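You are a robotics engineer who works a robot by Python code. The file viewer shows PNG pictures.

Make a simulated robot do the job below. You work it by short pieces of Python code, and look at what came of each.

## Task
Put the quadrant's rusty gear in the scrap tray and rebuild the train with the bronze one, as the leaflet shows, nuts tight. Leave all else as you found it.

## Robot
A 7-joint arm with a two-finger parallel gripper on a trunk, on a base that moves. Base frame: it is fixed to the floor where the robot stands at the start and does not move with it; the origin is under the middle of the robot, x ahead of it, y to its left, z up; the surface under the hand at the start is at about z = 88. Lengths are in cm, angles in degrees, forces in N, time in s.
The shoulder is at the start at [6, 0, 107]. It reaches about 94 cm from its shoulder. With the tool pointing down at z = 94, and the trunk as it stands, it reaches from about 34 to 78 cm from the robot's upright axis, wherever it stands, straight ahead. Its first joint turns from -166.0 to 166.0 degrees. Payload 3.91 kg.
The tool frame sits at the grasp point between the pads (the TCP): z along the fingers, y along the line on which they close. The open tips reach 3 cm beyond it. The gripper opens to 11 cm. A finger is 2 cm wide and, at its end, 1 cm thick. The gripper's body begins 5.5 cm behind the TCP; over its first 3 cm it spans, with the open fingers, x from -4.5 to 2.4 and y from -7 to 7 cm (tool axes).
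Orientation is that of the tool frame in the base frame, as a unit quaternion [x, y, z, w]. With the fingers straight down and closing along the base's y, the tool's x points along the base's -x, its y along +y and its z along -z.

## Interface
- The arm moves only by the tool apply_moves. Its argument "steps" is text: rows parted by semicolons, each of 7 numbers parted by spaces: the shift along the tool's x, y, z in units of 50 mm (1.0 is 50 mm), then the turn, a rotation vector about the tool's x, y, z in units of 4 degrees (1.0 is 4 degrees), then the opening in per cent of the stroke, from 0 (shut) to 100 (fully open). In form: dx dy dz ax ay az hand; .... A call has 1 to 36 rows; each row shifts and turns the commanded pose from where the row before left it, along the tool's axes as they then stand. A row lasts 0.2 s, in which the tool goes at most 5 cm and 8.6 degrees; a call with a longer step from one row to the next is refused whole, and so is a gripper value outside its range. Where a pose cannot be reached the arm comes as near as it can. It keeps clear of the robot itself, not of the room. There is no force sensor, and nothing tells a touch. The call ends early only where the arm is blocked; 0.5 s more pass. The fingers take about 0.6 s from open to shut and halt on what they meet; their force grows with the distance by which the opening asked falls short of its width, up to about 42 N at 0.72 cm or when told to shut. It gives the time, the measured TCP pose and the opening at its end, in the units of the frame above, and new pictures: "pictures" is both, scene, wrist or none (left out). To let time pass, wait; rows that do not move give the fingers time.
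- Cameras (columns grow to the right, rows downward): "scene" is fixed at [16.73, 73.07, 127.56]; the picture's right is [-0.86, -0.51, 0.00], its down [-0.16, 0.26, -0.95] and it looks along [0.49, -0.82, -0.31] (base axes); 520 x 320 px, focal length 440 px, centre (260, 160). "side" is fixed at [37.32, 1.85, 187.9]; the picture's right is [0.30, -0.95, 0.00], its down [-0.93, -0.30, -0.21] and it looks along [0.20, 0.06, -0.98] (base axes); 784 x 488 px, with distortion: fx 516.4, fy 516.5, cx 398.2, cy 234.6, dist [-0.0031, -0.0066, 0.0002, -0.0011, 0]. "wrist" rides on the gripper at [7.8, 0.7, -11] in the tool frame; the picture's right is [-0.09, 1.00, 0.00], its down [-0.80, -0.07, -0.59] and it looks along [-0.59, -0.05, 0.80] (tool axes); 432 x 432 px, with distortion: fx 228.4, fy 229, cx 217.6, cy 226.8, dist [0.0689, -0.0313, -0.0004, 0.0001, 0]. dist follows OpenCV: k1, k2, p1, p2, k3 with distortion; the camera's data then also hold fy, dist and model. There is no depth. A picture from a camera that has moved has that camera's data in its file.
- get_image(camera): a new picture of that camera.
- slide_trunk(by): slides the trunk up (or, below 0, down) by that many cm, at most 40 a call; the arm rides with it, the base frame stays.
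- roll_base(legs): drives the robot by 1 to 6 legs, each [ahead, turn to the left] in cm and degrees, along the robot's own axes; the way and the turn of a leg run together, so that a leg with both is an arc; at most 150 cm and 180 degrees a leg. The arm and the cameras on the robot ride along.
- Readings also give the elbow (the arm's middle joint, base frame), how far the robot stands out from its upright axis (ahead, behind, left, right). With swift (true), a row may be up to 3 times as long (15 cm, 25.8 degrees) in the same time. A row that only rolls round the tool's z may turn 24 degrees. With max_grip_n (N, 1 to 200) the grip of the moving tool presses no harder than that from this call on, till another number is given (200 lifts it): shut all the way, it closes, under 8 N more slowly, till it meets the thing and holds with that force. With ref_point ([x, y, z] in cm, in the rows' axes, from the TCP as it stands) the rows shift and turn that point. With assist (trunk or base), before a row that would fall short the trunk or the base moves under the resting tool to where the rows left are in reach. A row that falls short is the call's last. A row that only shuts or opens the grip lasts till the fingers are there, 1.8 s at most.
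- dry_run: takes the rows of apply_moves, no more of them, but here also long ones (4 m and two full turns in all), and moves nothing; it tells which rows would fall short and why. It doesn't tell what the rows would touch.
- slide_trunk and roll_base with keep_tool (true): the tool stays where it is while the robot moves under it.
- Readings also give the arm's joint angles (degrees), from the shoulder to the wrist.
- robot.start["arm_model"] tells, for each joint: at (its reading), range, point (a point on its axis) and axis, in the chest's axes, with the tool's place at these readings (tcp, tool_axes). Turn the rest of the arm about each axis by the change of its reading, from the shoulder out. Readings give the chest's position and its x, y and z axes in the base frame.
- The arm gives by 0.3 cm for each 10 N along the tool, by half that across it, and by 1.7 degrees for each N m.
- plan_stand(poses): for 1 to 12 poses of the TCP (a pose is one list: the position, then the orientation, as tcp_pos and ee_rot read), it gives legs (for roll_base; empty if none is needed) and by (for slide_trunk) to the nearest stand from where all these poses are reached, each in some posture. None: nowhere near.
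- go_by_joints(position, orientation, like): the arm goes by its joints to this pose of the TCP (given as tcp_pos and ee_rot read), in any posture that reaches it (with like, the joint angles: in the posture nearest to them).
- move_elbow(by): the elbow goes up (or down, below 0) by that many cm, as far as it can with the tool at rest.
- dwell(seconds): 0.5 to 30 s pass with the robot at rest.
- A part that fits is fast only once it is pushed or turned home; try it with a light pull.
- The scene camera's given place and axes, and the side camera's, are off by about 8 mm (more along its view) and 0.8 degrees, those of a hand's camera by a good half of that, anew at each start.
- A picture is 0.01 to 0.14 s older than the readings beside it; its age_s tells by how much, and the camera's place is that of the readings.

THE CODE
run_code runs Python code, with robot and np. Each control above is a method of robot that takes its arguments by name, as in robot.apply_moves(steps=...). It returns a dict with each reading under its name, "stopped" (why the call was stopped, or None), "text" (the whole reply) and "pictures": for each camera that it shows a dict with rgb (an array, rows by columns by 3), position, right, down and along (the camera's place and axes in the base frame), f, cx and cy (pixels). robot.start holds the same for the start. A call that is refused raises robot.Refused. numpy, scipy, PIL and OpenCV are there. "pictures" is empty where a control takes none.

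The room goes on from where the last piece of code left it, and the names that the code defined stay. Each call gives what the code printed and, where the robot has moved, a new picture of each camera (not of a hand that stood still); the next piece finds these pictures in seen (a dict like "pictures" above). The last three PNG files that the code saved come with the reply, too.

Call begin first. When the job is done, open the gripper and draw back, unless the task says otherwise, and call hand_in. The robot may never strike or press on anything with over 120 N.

Request:
begin()

```text
The code runs in /workdir/runs/start0.
time: 0.0
tcp_pos: [41.6, -22.38, 114.38]
ee_rot: [0.0, 1.0, 0.0, 0.0]
gripper_width: 11.02
joint angles: [16.3, 7.0, -17.2, 105.1, 2.2, 68.2, -34.2]
elbow: [13.49, -3.55, 144.18]
trunk travel left (down, up): [-51.5, 9.5]
robot x, y, heading: [-0.22, -0.14, -0.1]
stands out: [47.1, 25.0, 25.8, 29.3]
chest position: [0.04, 0.07, 106.95]
chest axes: [[1.0, 0.0, 0.0], [0.0, 1.0, 0.0], [0.0, 0.0, 1.0]]
at 0 s; pictures: scene, wrist, side
```

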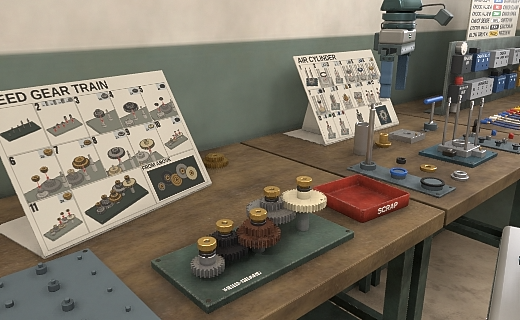

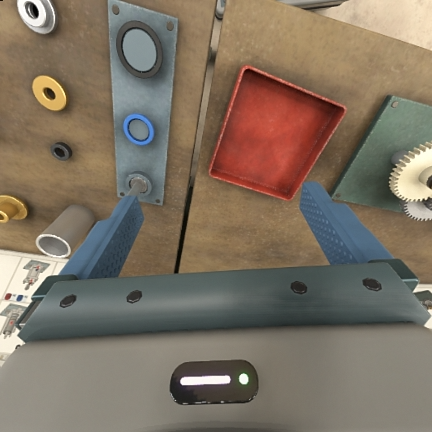

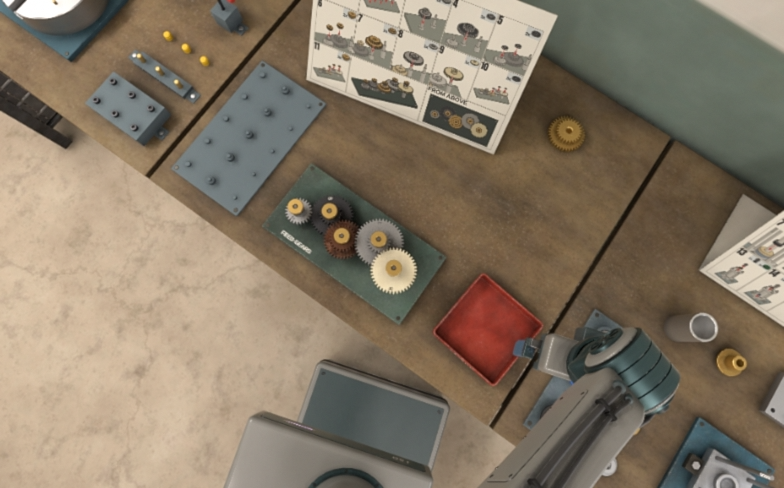

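```python
from PIL import Image
import cv2, json
print({k:v for k,v in robot.start.items() if k not in('pictures','text')})
P=robot.start['pictures']
for k,p in P.items():
    print(k,{a:b for a,b in p.items() if a!='rgb'})
def crop(p,box,s,name):
    im=Image.fromarray(p['rgb'] if isinstance(p,dict) else p).crop(box)
    im=im.resize((int(im.width*s),int(im.height*s)),Image.LANCZOS); im.save(name)
crop(P['scene'],(0,60,230,270),5,'a.png')
crop(P['scene'],(140,150,380,320),5,'b.png')
crop(P['side'],(250,0,620,340),3.5,'c.png')
```

```text
{'stopped': None, 'time': 0.0, 'tcp_pos': [41.6, -22.38, 114.38], 'ee_rot': [0.0, 1.0, 0.0, 0.0], 'gripper_width': 11.02, 'joint angles': [16.3, 7.0, -17.2, 105.1, 2.2, 68.2, -34.2], 'elbow': [13.49, -3.55, 144.18], 'trunk travel left (down, up)': [-51.5, 9.5], 'robot x, y, heading': [-0.22, -0.14, -0.1], 'stands out': [47.1, 25.0, 25.8, 29.3], 'chest position': [0.04, 0.07, 106.95], 'chest axes': [[1.0, 0.0, 0.0], [0.0, 1.0, 0.0], [0.0, 0.0, 1.0]], 'arm_model': {'at': [16.3, 7.04, -17.19, 105.13, 2.23, 68.15, -34.19], 'range': [[-164.0, 164.0], [-84.0, 118.0], [-147.0, 147.0], [2.0, 147.0], [-164.0, 164.0], [-115.0, 115.0], [-172.0, 172.0]], 'point': [[6.0, 0.0, -15.99], [6.0, 0.0, 0.01], [7.34, -0.39, 11.32], [13.59, -3.39, 37.28], [23.44, -9.9, 36.62], [41.71, -22.32, 27.76], [41.71, -22.32, 20.76]], 'axis': [[0.0, 0.0, -1.0], [0.2807, 0.9598, 0.0], [0.1176, -0.0344, 0.9925], [0.5497, 0.8346, -0.0362], [0.7677, -0.5218, -0.3721], [0.5621, 0.8271, -0.0001], [0.0, -0.0002, -1.0]], 'slides': [False, False, False, False, False, False, False], 'tcp': [41.71, -22.32, 7.26], 'tool_axes': [[-1.0, 0.0002, 0.0], [0.0002, 1.0, -0.0002], [0.0, -0.0002, -1.0]]}}
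scene {'position': array([ 16.73,  73.07, 127.56]), 'right': array([-0.8586, -0.5127,  0.    ]), 'down': array([-0.1566,  0.2622, -0.9522]), 'along': array([ 0.4882, -0.8176, -0.3054]), 'f': 439.6, 'cx': 260.0, 'cy': 160.0, 'age_s': 0.108}
wrist {'position': array([ 33.8 , -21.66, 125.28]), 'right': array([ 0.0883,  0.9961, -0.002 ]), 'down': array([ 0.8009, -0.0698,  0.5946]), 'along': array([ 0.5922, -0.0542, -0.8039]), 'f': 228.4, 'cx': 217.6, 'cy': 226.8, 'fy': 229.0, 'dist': array([ 0.0689, -0.0313, -0.0004,  0.0001,  0.    ]), 'model': 'radial', 'age_s': 0.048}
side {'position': array([ 37.32,   1.85, 187.9 ]), 'right': array([ 0.3028, -0.9531,  0.    ]), 'down': array([-0.9324, -0.2962, -0.2071]), 'along': array([ 0.1974,  0.0627, -0.9783]), 'f': 516.4, 'cx': 398.2, 'cy': 234.6, 'fy': 516.5, 'dist': array([-0.0031, -0.0066,  0.0002, -0.0011,  0.    ]), 'model': 'radial', 'age_s': 0.077}
at 0 s; pictures: a.png, b.png, c.png
```

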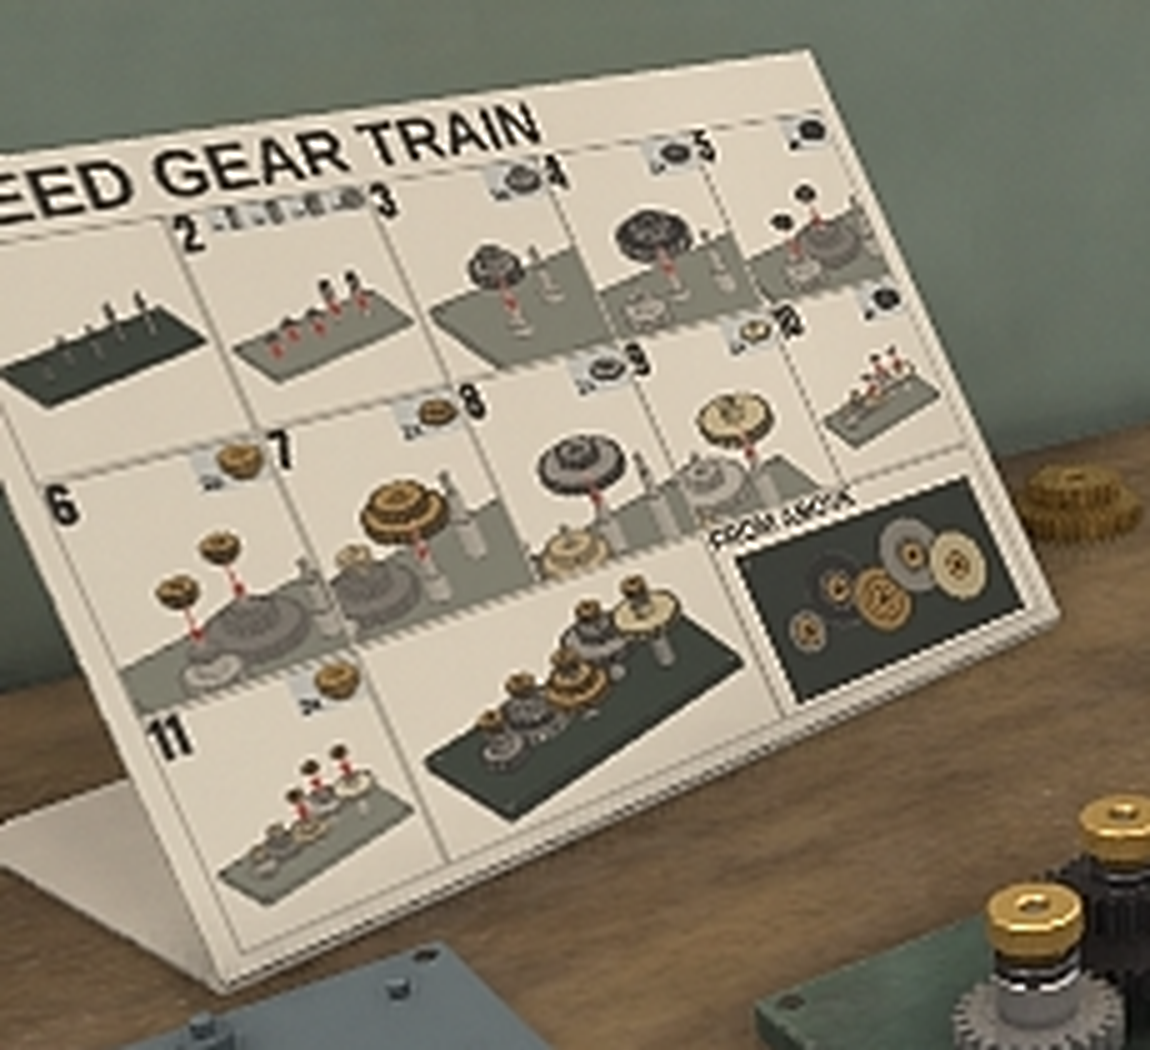

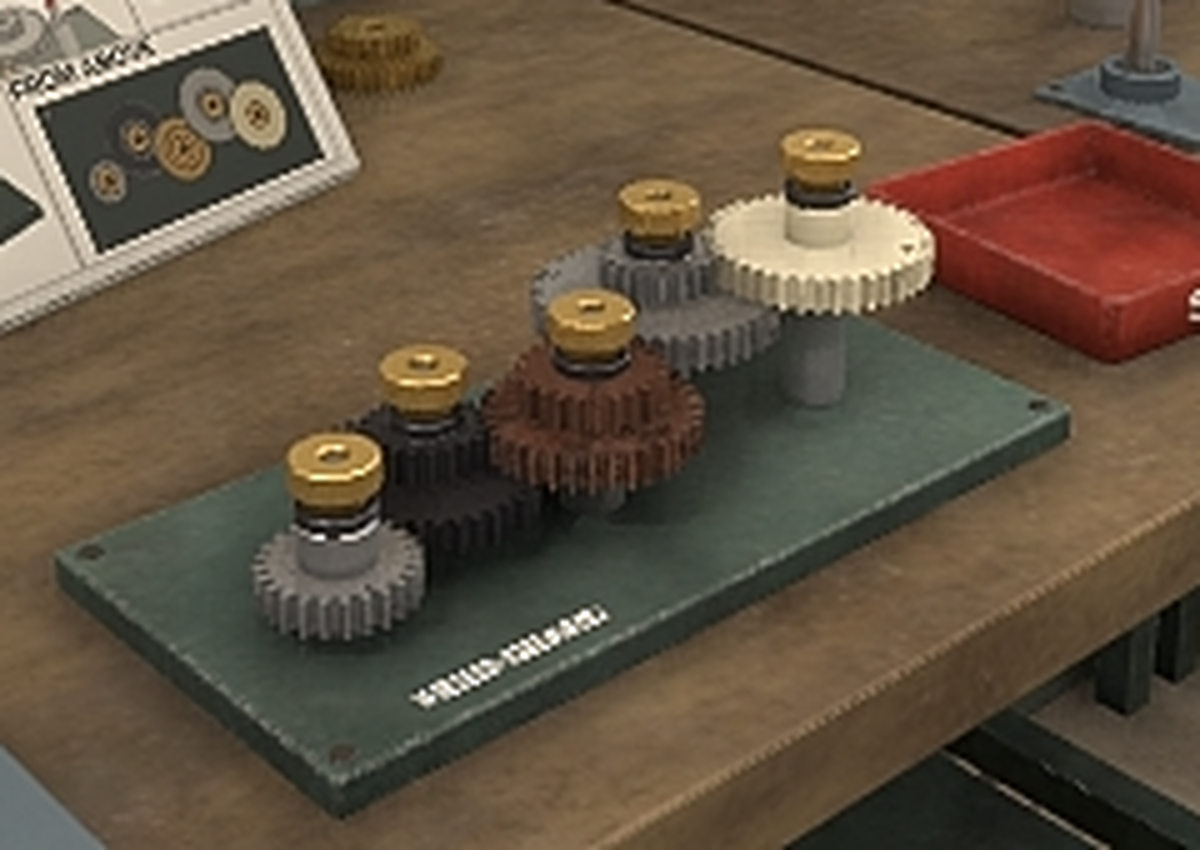

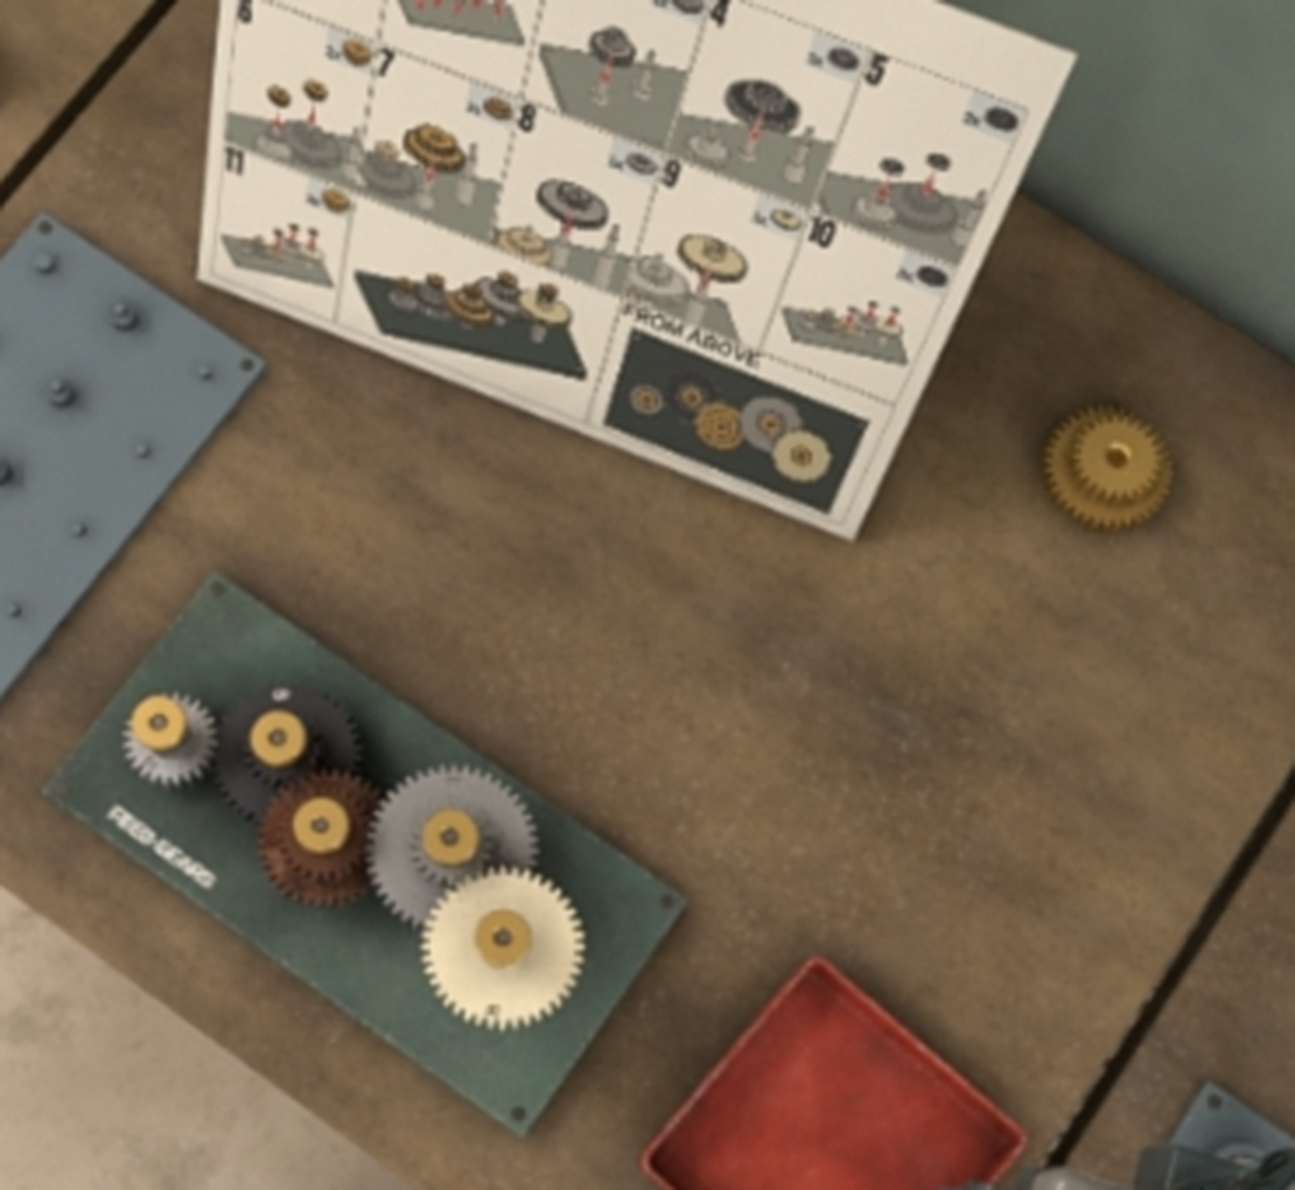

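```python
import time
from scipy.spatial.transform import Rotation as Rot
def Kd(p):
    K=np.array([[p['f'],0,p['cx']],[0,p.get('fy',p['f']),p['cy']],[0,0,1.]])
    return K,np.array(p.get('dist',np.zeros(5)),float)
def camR(p):
    M=np.array([p['right'],p['down'],p['along']],float).T
    u,s,vt=np.linalg.svd(M); return u@vt
def ray(p,uv):
    K,d=Kd(p)
    n=cv2.undistortPoints(np.array([[uv]],float),K,d)[0,0]
    v=camR(p)@np.array([n[0],n[1],1.]); return v/np.linalg.norm(v)
def onz(p,uv,z):
    v=ray(p,uv); o=np.array(p['position'],float); return o+v*(z-o[2])/v[2]
def proj(p,X):
    K,d=Kd(p); X=np.atleast_2d(np.array(X,float))
    Y=(X-np.array(p['position']))@camR(p)
    return cv2.projectPoints(Y,np.zeros(3),np.zeros(3),K,d)[0][:,0,:]
def tri(obs):
    A=np.zeros((3,3));b=np.zeros(3)
    for p,uv in obs:
        v=ray(p,uv);M=np.eye(3)-np.outer(v,v);A+=M;b+=M@np.array(p['position'])
    X=np.linalg.solve(A,b)
    return X,[np.round(proj(p,X)[0]-uv,1) for p,uv in obs]
sc=[(335,457),(423,363),(591,305),(659,195),(820,143)]
sd=[(158,722),(278,738),(320,825),(450,837),(503,937)]
for a,b in zip(sc,sd):
    print(tri([(P['scene'],(140+a[0]/5,150+a[1]/5)),(P['side'],(250+b[0]/3.5,b[1]/3.5))]))
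print('bronze',tri([(P['scene'],(140+378/5,150+25/5)),(P['side'],(250+1118/3.5,456/3.5))]))
for a,b in [((90,552),(218,588)),((342,752),(62,790)),((1040,405),(518,1113))]:
    print('plate',tri([(P['scene'],(140+a[0]/5,150+a[1]/5)),(P['side'],(250+b[0]/3.5,b[1]/3.5))]))
for uv in [(484,274),(434,331),(492,385),(543,327)]: print('tray',onz(P['side'],uv,91))
for uv in [(494,153),(307,79),(148,176),(491,428),(672,139)]: print('t',onz(P['side'],uv,88))
```

```text
(array([54.43671661, 26.93546564, 96.11362834]), [array([-5.3, -1.5]), array([0.9, 4.4])])
(array([55.54638236, 20.68051295, 96.29360139]), [array([-4.5, -1.2]), array([0.8, 4. ])])
(array([51.52740951, 16.85382436, 97.77685355]), [array([-4.6, -1.1]), array([0.6, 4.4])])
(array([52.69383523, 10.24280385, 99.15420365]), [array([-4.3, -1. ]), array([0.5, 4.4])])
(array([ 48.46371251,   6.1325297 , 100.58157626]), [array([-4.4, -0.8]), array([0.3, 4.6])])
bronze (array([ 86.06283022, -18.18737942,  92.69295172]), [array([-2.6, -0.8]), array([0.7, 3.8])])
plate (array([63.92399396, 27.88439522, 90.5217534 ]), [array([-5. , -1.6]), array([1.2, 4.2])])
plate (array([50.31667533, 32.25843501, 90.52257316]), [array([-5.4, -1.4]), array([0.7, 3.9])])
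plate (array([40.91836845,  3.04004115, 90.83199446]), [array([-5.1, -0.8]), array([-0.1,  5. ])])
tray [54.53173404 -9.68661866 91.        ]
tray [41.5453935  -3.74476782 91.        ]
tray [ 35.52719887 -16.52636387  91.        ]
tray [ 48.33892633 -22.76621722  91.        ]
t [79.68959257 -5.27646558 88.        ]
t [83.66722719 36.77396347 88.        ]
t [53.70506289 60.22296232 88.        ]
t [ 28.09312137 -18.9569806   88.        ]
t [ 93.82921906 -39.5420384   88.        ]
at 0 s; pictures: none, as the robot has not moved
```

```python
import pickle
S={'p':np.array(robot.start['tcp_pos'],float),'R':Rot.from_quat(robot.start['ee_rot']),'g':100.,'last':robot.start}
R0=Rot.from_quat([0,1,0,0])
def Rd(yaw,tilt=0,roll=0):
    # fingers down, turned by yaw about base z; tilt>0 leans the fingers forward (away from camera side)
    return Rot.from_euler('z',yaw,degrees=True)*Rot.from_euler('y',-tilt,degrees=True)*Rot.from_euler('x',roll,degrees=True)*R0
def rows_to(p0,Ra,p1,Rb,g,step=4.0,deg=7.0):
    d=np.linalg.norm(p1-p0); rv=(Ra.inv()*Rb).as_rotvec(); a=np.degrees(np.linalg.norm(rv))
    n=max(1,int(np.ceil(d/step-1e-9)),int(np.ceil(a/deg-1e-9)))
    rows=[]
    for i in range(n):
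        Ri=Ra*Rot.from_rotvec(rv*i/n)
        rows.append(list(Ri.inv().apply((p1-p0)/n)/5)+list(np.degrees(rv)/n/4)+[g])
    return rows
def fmt(rows): return '; '.join(' '.join('%.5f'%x for x in r) for r in rows)
def yaw_of(R):
    y=R.apply([0,1,0]); return np.degrees(np.arctan2(-y[0],y[1]))
def rep(r,tag=''):
    p=np.array(r['tcp_pos']);R=Rot.from_quat(r['ee_rot'])
    e=np.degrees((R*S['R'].inv()).as_rotvec())
    print(tag,'t%.1f'%r['time'],'p',p,'err',np.round(p-S['p'],2),'rerr',np.round(e,2),'yaw %.1f'%yaw_of(R),'w',r['gripper_width'],'j',r['joint angles'],('STOP '+str(r['stopped'])) if r['stopped'] else '')
def sync(r=None):
    r=r or S['last']; S['p']=np.array(r['tcp_pos'],float);S['R']=Rot.from_quat(r['ee_rot'])
def send(rows,quiet=False,tag='',**kw):
    r=None
    for i in range(0,len(rows),36):
        ch=rows[i:i+36]
        r=robot.apply_moves(steps=fmt(ch),**kw)
        for w in ch:
            S['p']=S['p']+S['R'].apply(np.array(w[:3])*5);S['R']=S['R']*Rot.from_rotvec(np.radians(np.array(w[3:6])*4));S['g']=w[6]
        S['last']=r
        if r['stopped']:
            rep(r,tag);print(r['text']);sync(r);raise RuntimeError('stopped')
    if not quiet: rep(r,tag)
    return r
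def move(p=None,R=None,g=None,step=4.0,deg=7.0,**kw):
    p=S['p'] if p is None else np.array(p,float); R=S['R'] if R is None else R; g=S['g'] if g is None else g
    return send(rows_to(S['p'],S['R'],p,R,g,step,deg),**kw)
def dry(p,R):
    r=robot.dry_run(steps=fmt(rows_to(S['p'],S['R'],np.array(p,float),R,S['g'],step=8,deg=14)));print(r['text'])
SH=[]
def shot(cam='wrist'):
    r=robot.get_image(camera=cam); p=r['pictures'][cam]
    l=r if 'tcp_pos' in r else S['last']
    p['tp']=np.array(l['tcp_pos'],float);p['tR']=Rot.from_quat(l['ee_rot']);p['w']=l['gripper_width'];p['cam']=cam;p['j']=l['joint angles']
    SH.append(p);p['i']=len(SH)-1
    return p
def save(p,name,s=2.5,box=None,flip=False):
    im=Image.fromarray(p['rgb'])
    if box: im=im.crop(box)
    im=im.resize((int(im.width*s),int(im.height*s)),Image.BICUBIC)
    if flip: im=im.rotate(180)
    im.save(name)
r=robot.get_image(camera='wrist');print(r.keys(),r['text'])
move([52,14,114.4],Rd(0))
a=shot();save(a,'a.png')
```

```text
dict_keys(['stopped', 'text', 'taken', 'pictures']) taken
 t2.5 p [ 52.    14.01 114.26] err [ 0.    0.01 -0.14] rerr [-0.11  0.11 -0.11] yaw -0.1 w 11.02 j [-14.0, 15.6, 3.8, 93.3, -1.2, 71.2, 18.1]
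at 2 s; pictures: scene, wrist, side, a.png
```

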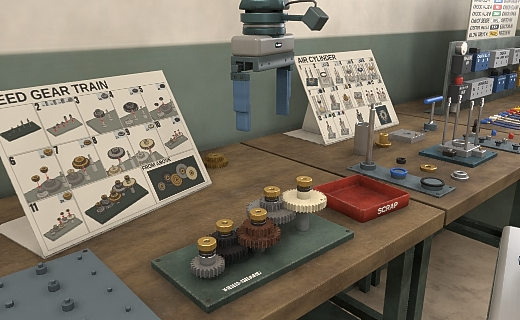

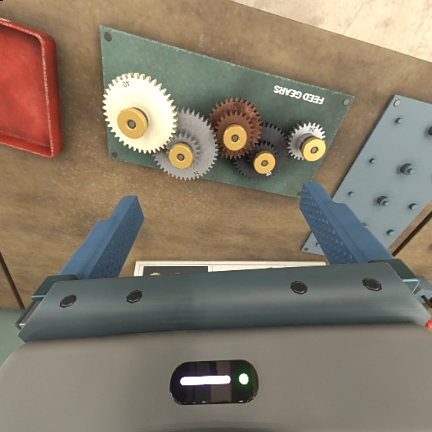

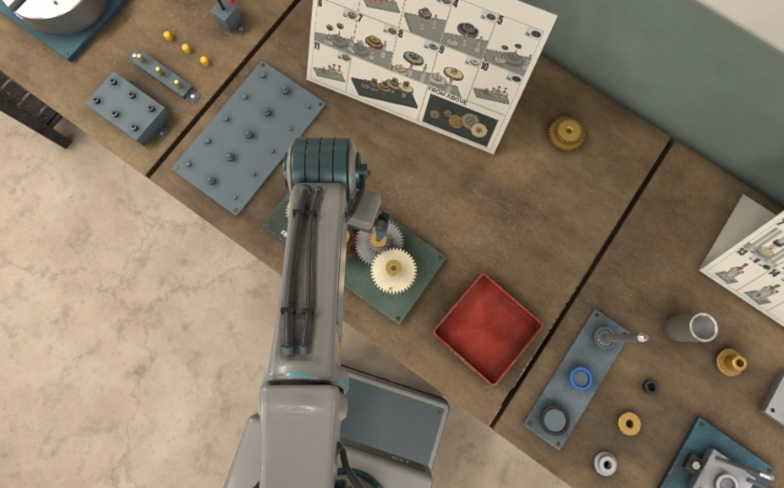

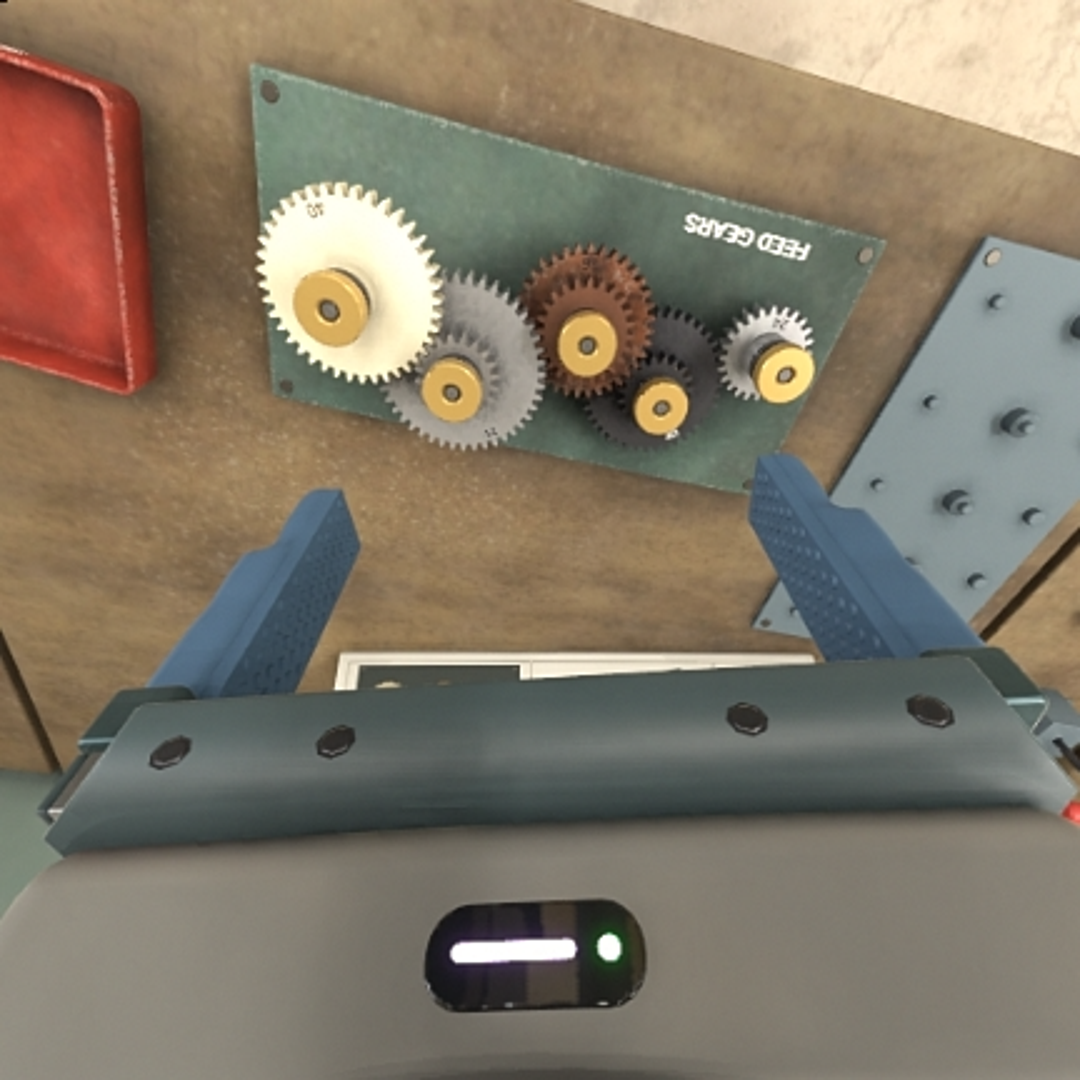

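```python
print(tri([(P['scene'],(162,70)),(P['side'],(557,15))]))
print(tri([(P['scene'],(212,184)),(P['side'],(494,153))]))
print(tri([(P['scene'],(44,258)),(P['side'],(307,79))]))
dry([74,16,112],Rd(-5,40))
```

```text
(array([ 92.40936429,  -6.85874638, 116.06124926]), [array([-1.7, -0.8]), array([0.7, 2.8])])
(array([78.02277591, -5.51317103, 90.04743269]), [array([-3.3, -1. ]), array([0.8, 4.1])])
(array([82.38560231, 35.72831572, 89.37278596]), [array([-4.4, -1.5]), array([1.5, 3.5])])
every row is in reach
at 2 s; pictures: scene, wrist, side
```

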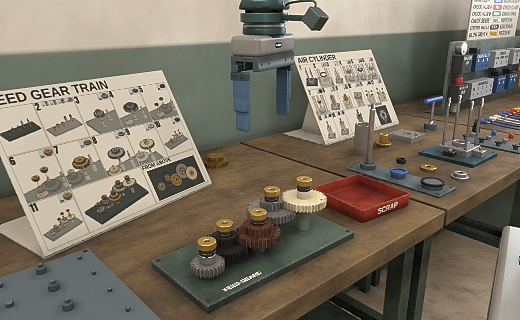

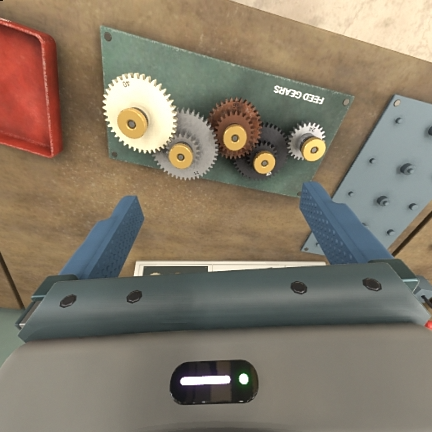

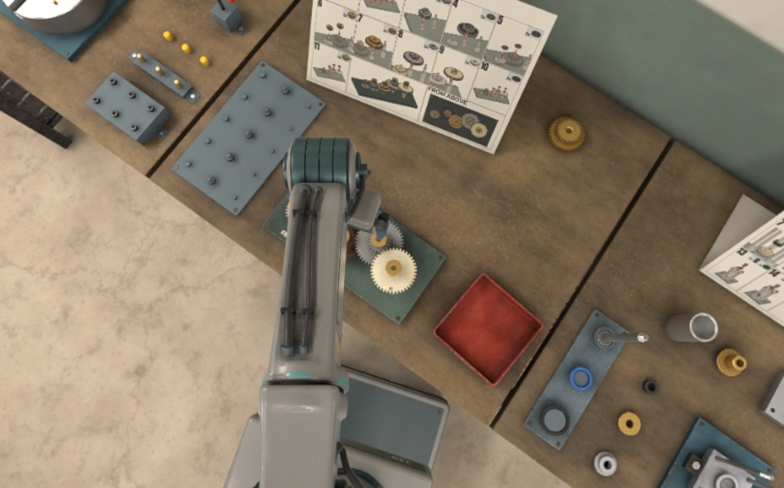

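```python
move([77,15,114],Rd(-5,45))
a=shot();save(a,'a.png',3.5,(0,0,432,280),True)
```

```text
t4.4 p [ 77.1   15.07 113.61] err [ 0.1   0.07 -0.39] rerr [ 0.01 -0.07  0.17] yaw -4.8 w 11.02 j [-21.2, 34.7, -8.4, 74.8, -20.5, 29.7, 35.1]
at 4 s; pictures: scene, wrist, side, a.png
```

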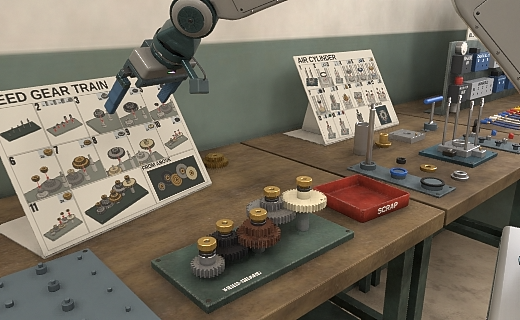

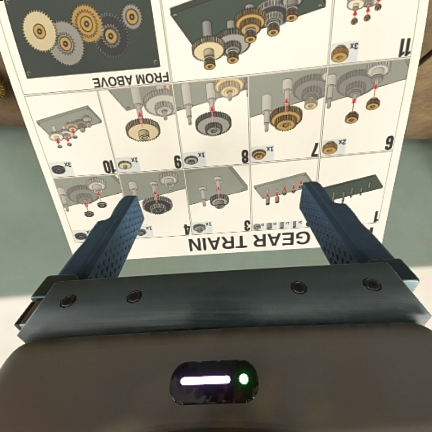

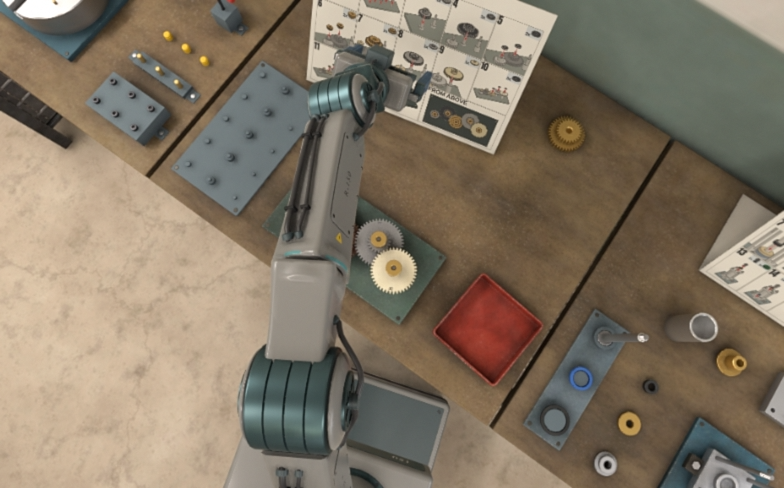

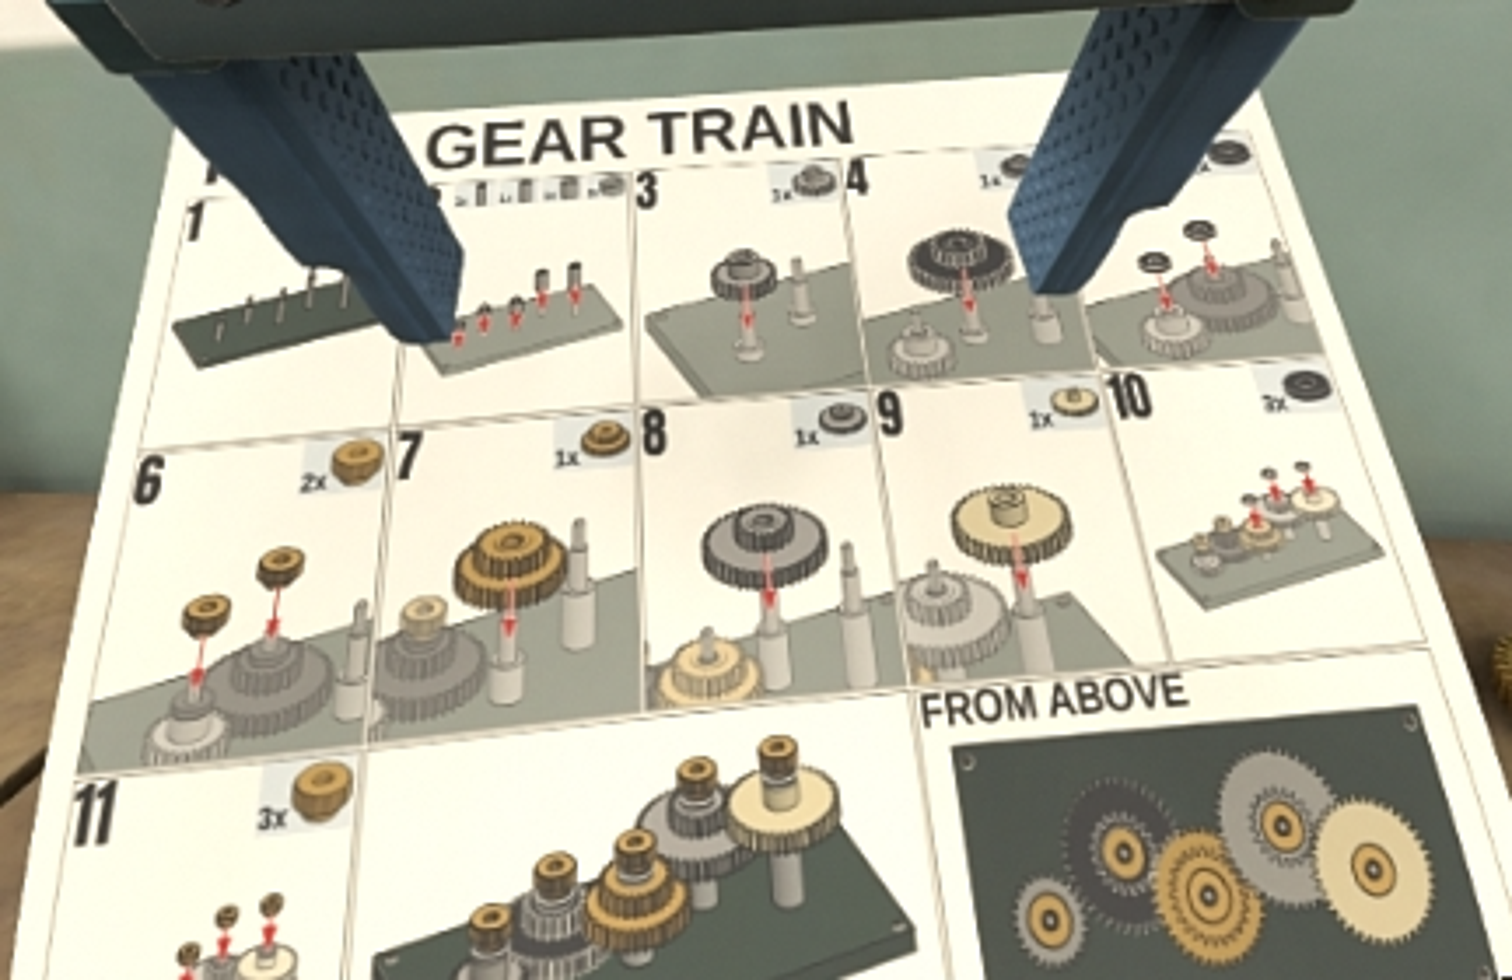

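```python
move([80,21,108],Rd(-5,40))
a=shot();save(a,'a.png',3.5,(0,0,432,280),True)
move([79,7,108],Rd(-5,40))
a=shot();save(a,'b.png',3.5,(0,0,432,280),True)
move([77,16,103],Rd(-5,25))
a=shot();save(a,'c.png',3.5,(0,0,432,280),True)
```

```text
t5.4 p [ 80.11  20.98 107.62] err [ 0.11 -0.02 -0.38] rerr [-0.12 -0.02 -0.04] yaw -5.0 w 11.02 j [-23.4, 47.2, -6.8, 60.3, -18.5, 37.2, 36.5] 
 t6.6 p [ 79.1    7.24 107.58] err [ 0.1   0.24 -0.42] rerr [-0.05 -0.02  0.1 ] yaw -4.9 w 11.02 j [-9.0, 39.1, -1.9, 74.8, -15.3, 27.5, 24.0] 
 t7.7 p [ 77.02  15.99 102.97] err [ 0.02 -0.01 -0.03] rerr [-0.33 -0.19  0.11] yaw -4.9 w 11.02 j [-14.8, 47.2, 0.5, 63.0, -12.3, 46.6, 26.5]
at 8 s; pictures: scene, wrist, side, a.png, b.png, c.png
```

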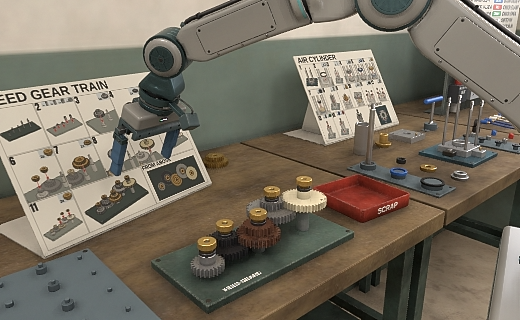

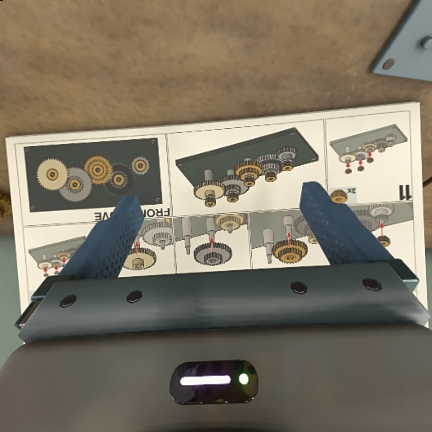

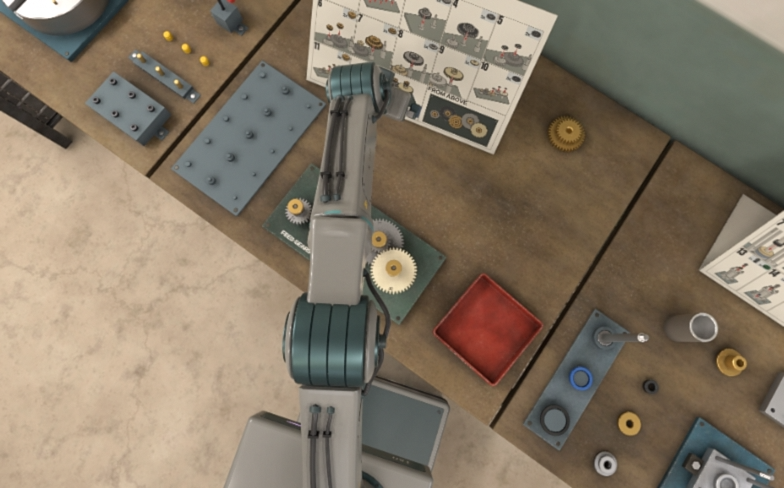

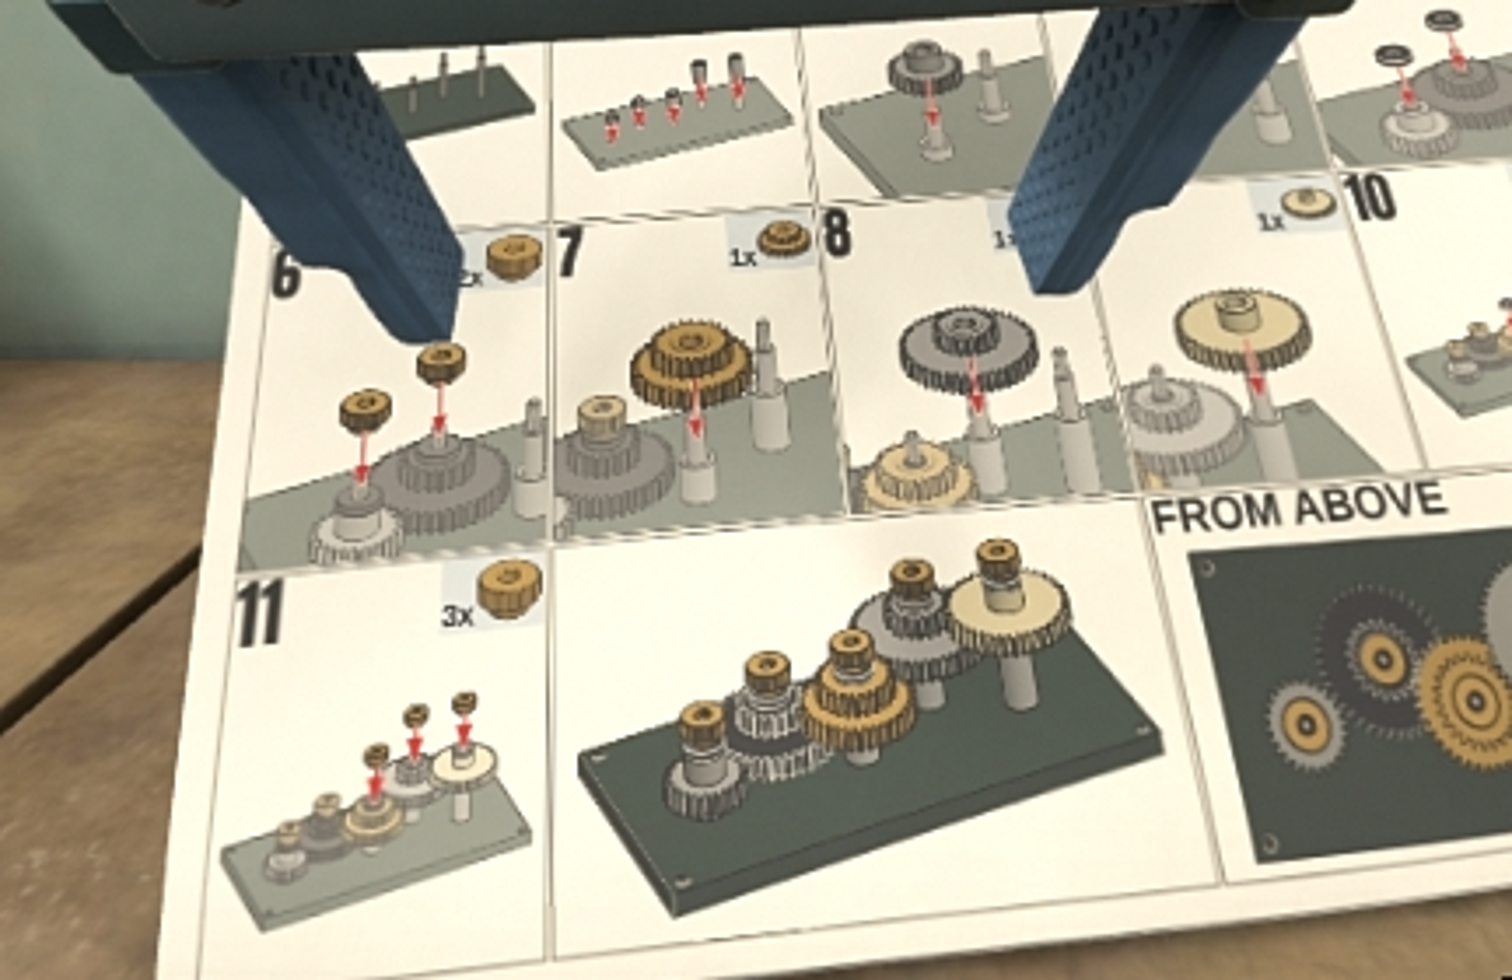

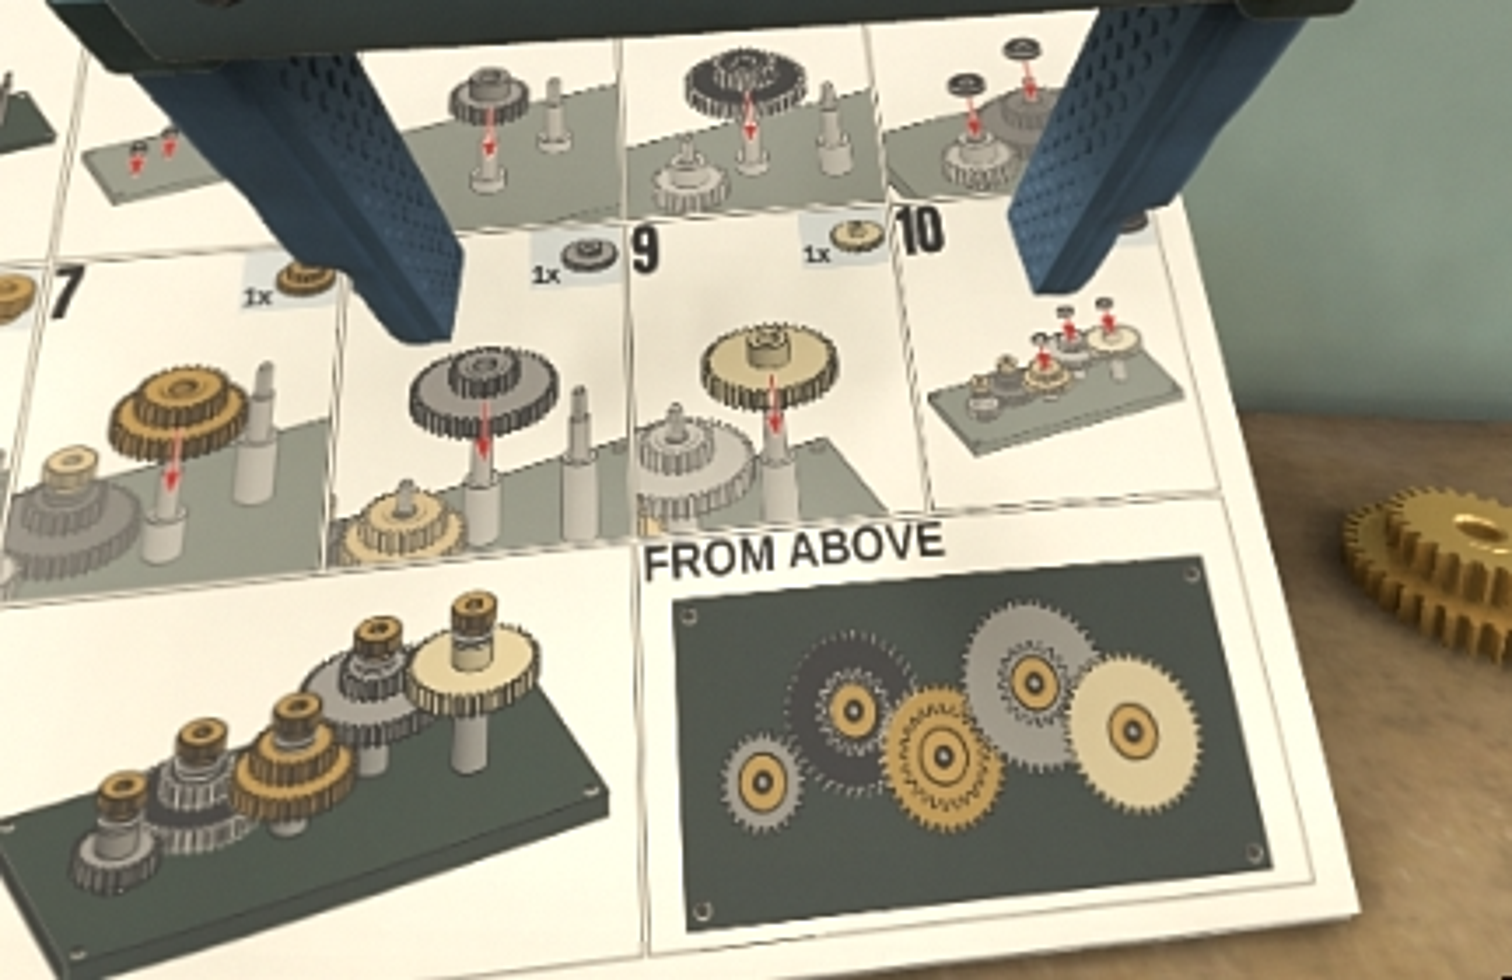

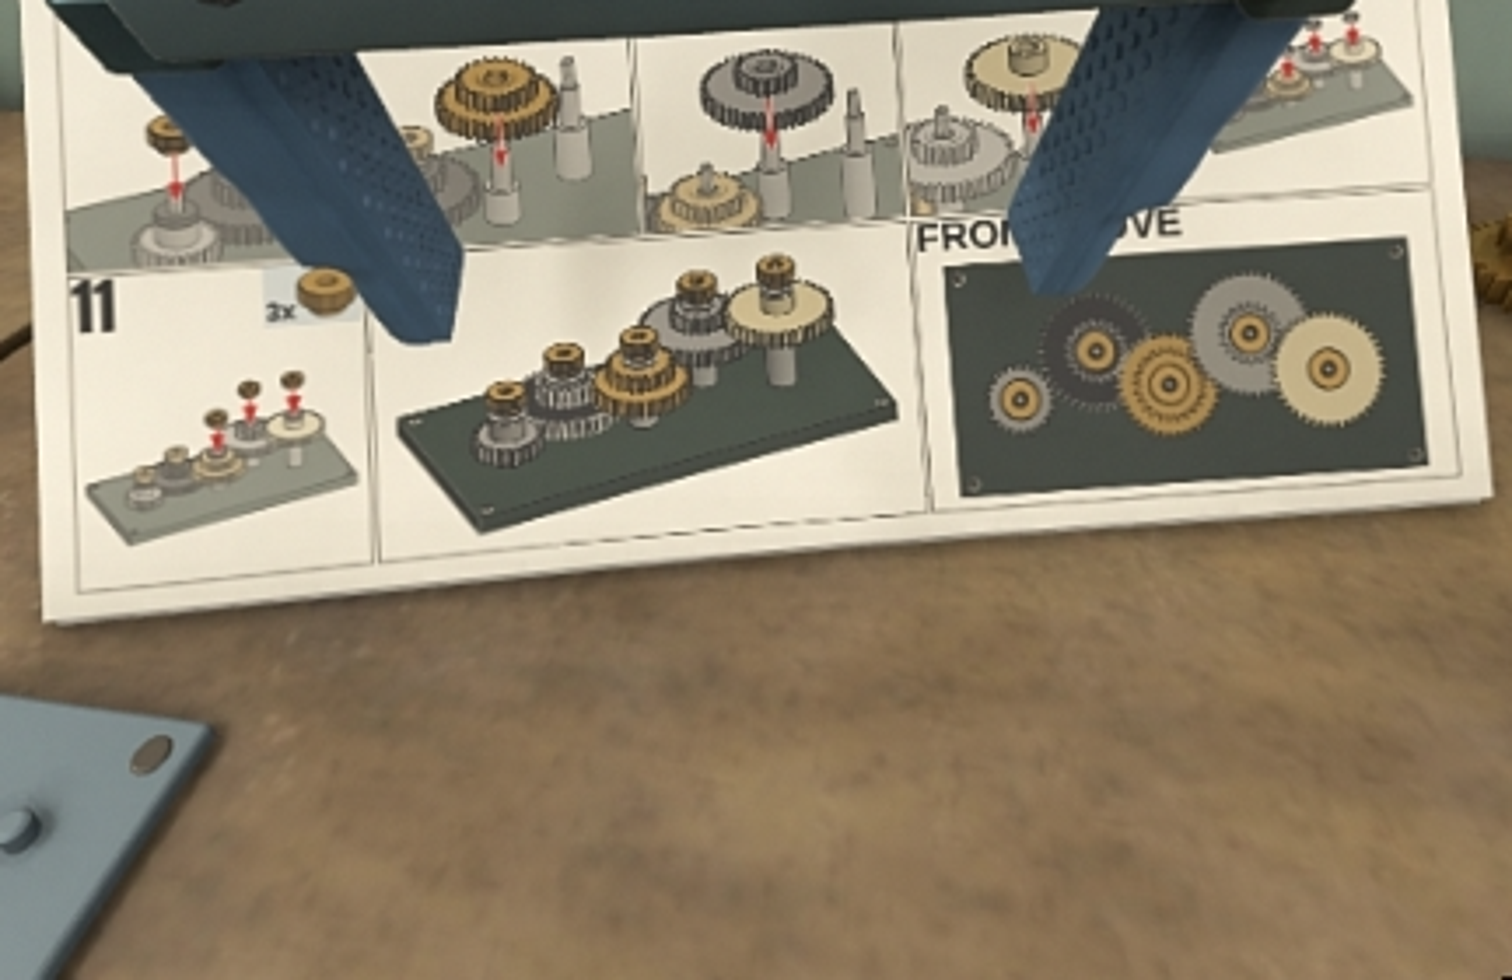

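```python
move([68,16,114],Rd(-5,10),quiet=True)
T=np.array([52.5,16,0.])
CAL=[]
def view(yaw,dx,dy,z,tilt=0):
    p=T+Rot.from_euler('z',yaw,degrees=True).apply([dx,dy,0])+[0,0,z]
    move(p,Rd(yaw,tilt)); robot.dwell(seconds=0.5) 
    S['last']=robot.dwell(seconds=0.5)
    a=shot();CAL.append(a);return a
for v in [(-18,2,0,113),(-18,0,3,108),(-18,4,-3,108),(-60,2,0,110),(-100,2,0,110),(-140,2,0,110),(-80,0,0,114),(30,2,0,110),(75,2,0,110),(120,2,0,110),(162,2,0,110),(162,0,0,114),(90,0,0,114),(-18,-3,0,108,15),(-18,8,0,110,-15)]:
    view(*v)
def sheet(L,name,cols=3,s=1.0,box=(0,0,432,280)):
    ims=[Image.fromarray(p['rgb']).crop(box) for p in L]
    w,h=int(ims[0].width*s),int(ims[0].height*s)
    W=Image.new('RGB',(w*cols,h*((len(ims)+cols-1)//cols)))
    for i,im in enumerate(ims): W.paste(im.resize((w,h),Image.BICUBIC),((i%cols)*w,(i//cols)*h))
    W.save(name)
sheet(CAL,'a.png')
```

```text
t10.5 p [ 54.46  15.57 112.8 ] err [ 0.06  0.19 -0.2 ] rerr [ 0.21 -0.15 -0.3 ] yaw -18.3 w 11.02 j [-15.2, 19.9, 3.5, 89.5, -1.2, 70.5, 37.1] 
 t12.4 p [ 53.34  18.89 107.87] err [-0.09  0.04 -0.13] rerr [ 0.1  -0.13 -0.3 ] yaw -18.3 w 11.02 j [-18.6, 22.3, 4.3, 94.3, -1.9, 63.4, 41.5] 
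 t14.2 p [ 55.34  12.09 107.73] err [-0.04  0.18 -0.27] rerr [ 0.34 -0.05 -0.3 ] yaw -18.3 w 11.02 j [-11.8, 22.0, 2.5, 94.7, -0.9, 63.2, 32.7] 
 t16.7 p [ 53.62  14.3  109.71] err [ 0.12  0.03 -0.29] rerr [-0.16 -0.04 -0.26] yaw -60.3 w 11.02 j [-20.2, 19.7, -4.4, 95.1, 1.5, 65.2, 75.6] 
 t19.2 p [ 52.32  14.09 109.67] err [ 0.17  0.06 -0.33] rerr [-0.1  -0.24  0.02] yaw -100.0 w 11.02 j [-25.9, 18.0, -11.0, 98.0, 3.6, 64.3, 113.9] 
 t21.7 p [ 51.05  14.76 109.83] err [ 0.08  0.05 -0.17] rerr [-0.15  0.07 -0.12] yaw -140.1 w 11.02 j [-32.2, 17.0, -17.2, 99.8, 5.4, 64.0, 153.5] 
 t24.9 p [ 52.71  16.1  113.76] err [ 0.21  0.1  -0.24] rerr [-0.06 -0.25 -0.02] yaw -80.0 w 11.02 j [-25.2, 17.4, -7.7, 91.9, 2.3, 70.7, 97.1] 
 t29.4 p [ 54.37  17.09 109.7 ] err [ 0.14  0.09 -0.3 ] rerr [ 0.17 -0.19  0.13] yaw 30.1 w 11.02 j [-11.4, 22.2, 10.6, 91.8, -4.2, 66.4, -7.4] 
 t32.3 p [ 53.16  17.95 109.66] err [ 0.14  0.02 -0.34] rerr [-0.09 -0.07  0.05] yaw 75.0 w 11.02 j [-6.3, 21.5, 19.1, 93.7, -7.6, 66.1, -47.7] 
 t35.0 p [ 51.65  17.8  109.74] err [ 0.15  0.07 -0.26] rerr [-0.16 -0.04  0.16] yaw 120.2 w 11.02 j [0.3, 20.4, 27.6, 96.7, -10.3, 65.5, -90.0] 
 t37.5 p [ 50.72  16.43 109.78] err [ 0.12 -0.19 -0.22] rerr [-0.15 -0.21  0.05] yaw 162.1 w 11.02 j [7.8, 19.7, 35.4, 99.4, -12.7, 64.8, -130.5] 
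 t39.2 p [ 52.51  16.11 113.76] err [ 0.01  0.11 -0.24] rerr [ 0.   -0.   -0.19] yaw 161.8 w 11.02 j [8.2, 20.1, 35.4, 91.8, -12.2, 71.9, -132.4] 
 t42.9 p [ 52.46  16.13 113.81] err [-0.04  0.13 -0.19] rerr [-0.08  0.08  0.  ] yaw 90.0 w 11.02 j [-1.3, 18.4, 22.8, 91.9, -7.5, 71.3, -64.5] 
 t47.5 p [ 49.69  16.84 107.8 ] err [ 0.04 -0.09 -0.2 ] rerr [ 0.3   0.05 -0.07] yaw -18.1 w 11.02 j [-20.3, 11.8, 6.0, 111.1, -15.7, 47.3, 53.8] 
 t49.9 p [ 60.46  13.48 109.81] err [ 0.35 -0.05 -0.19] rerr [-0.01  0.02  0.24] yaw -17.8 w 11.02 j [-6.8, 37.1, 7.8, 68.2, 3.1, 87.8, 30.9]
at 51 s; pictures: scene, wrist, side, a.png
```

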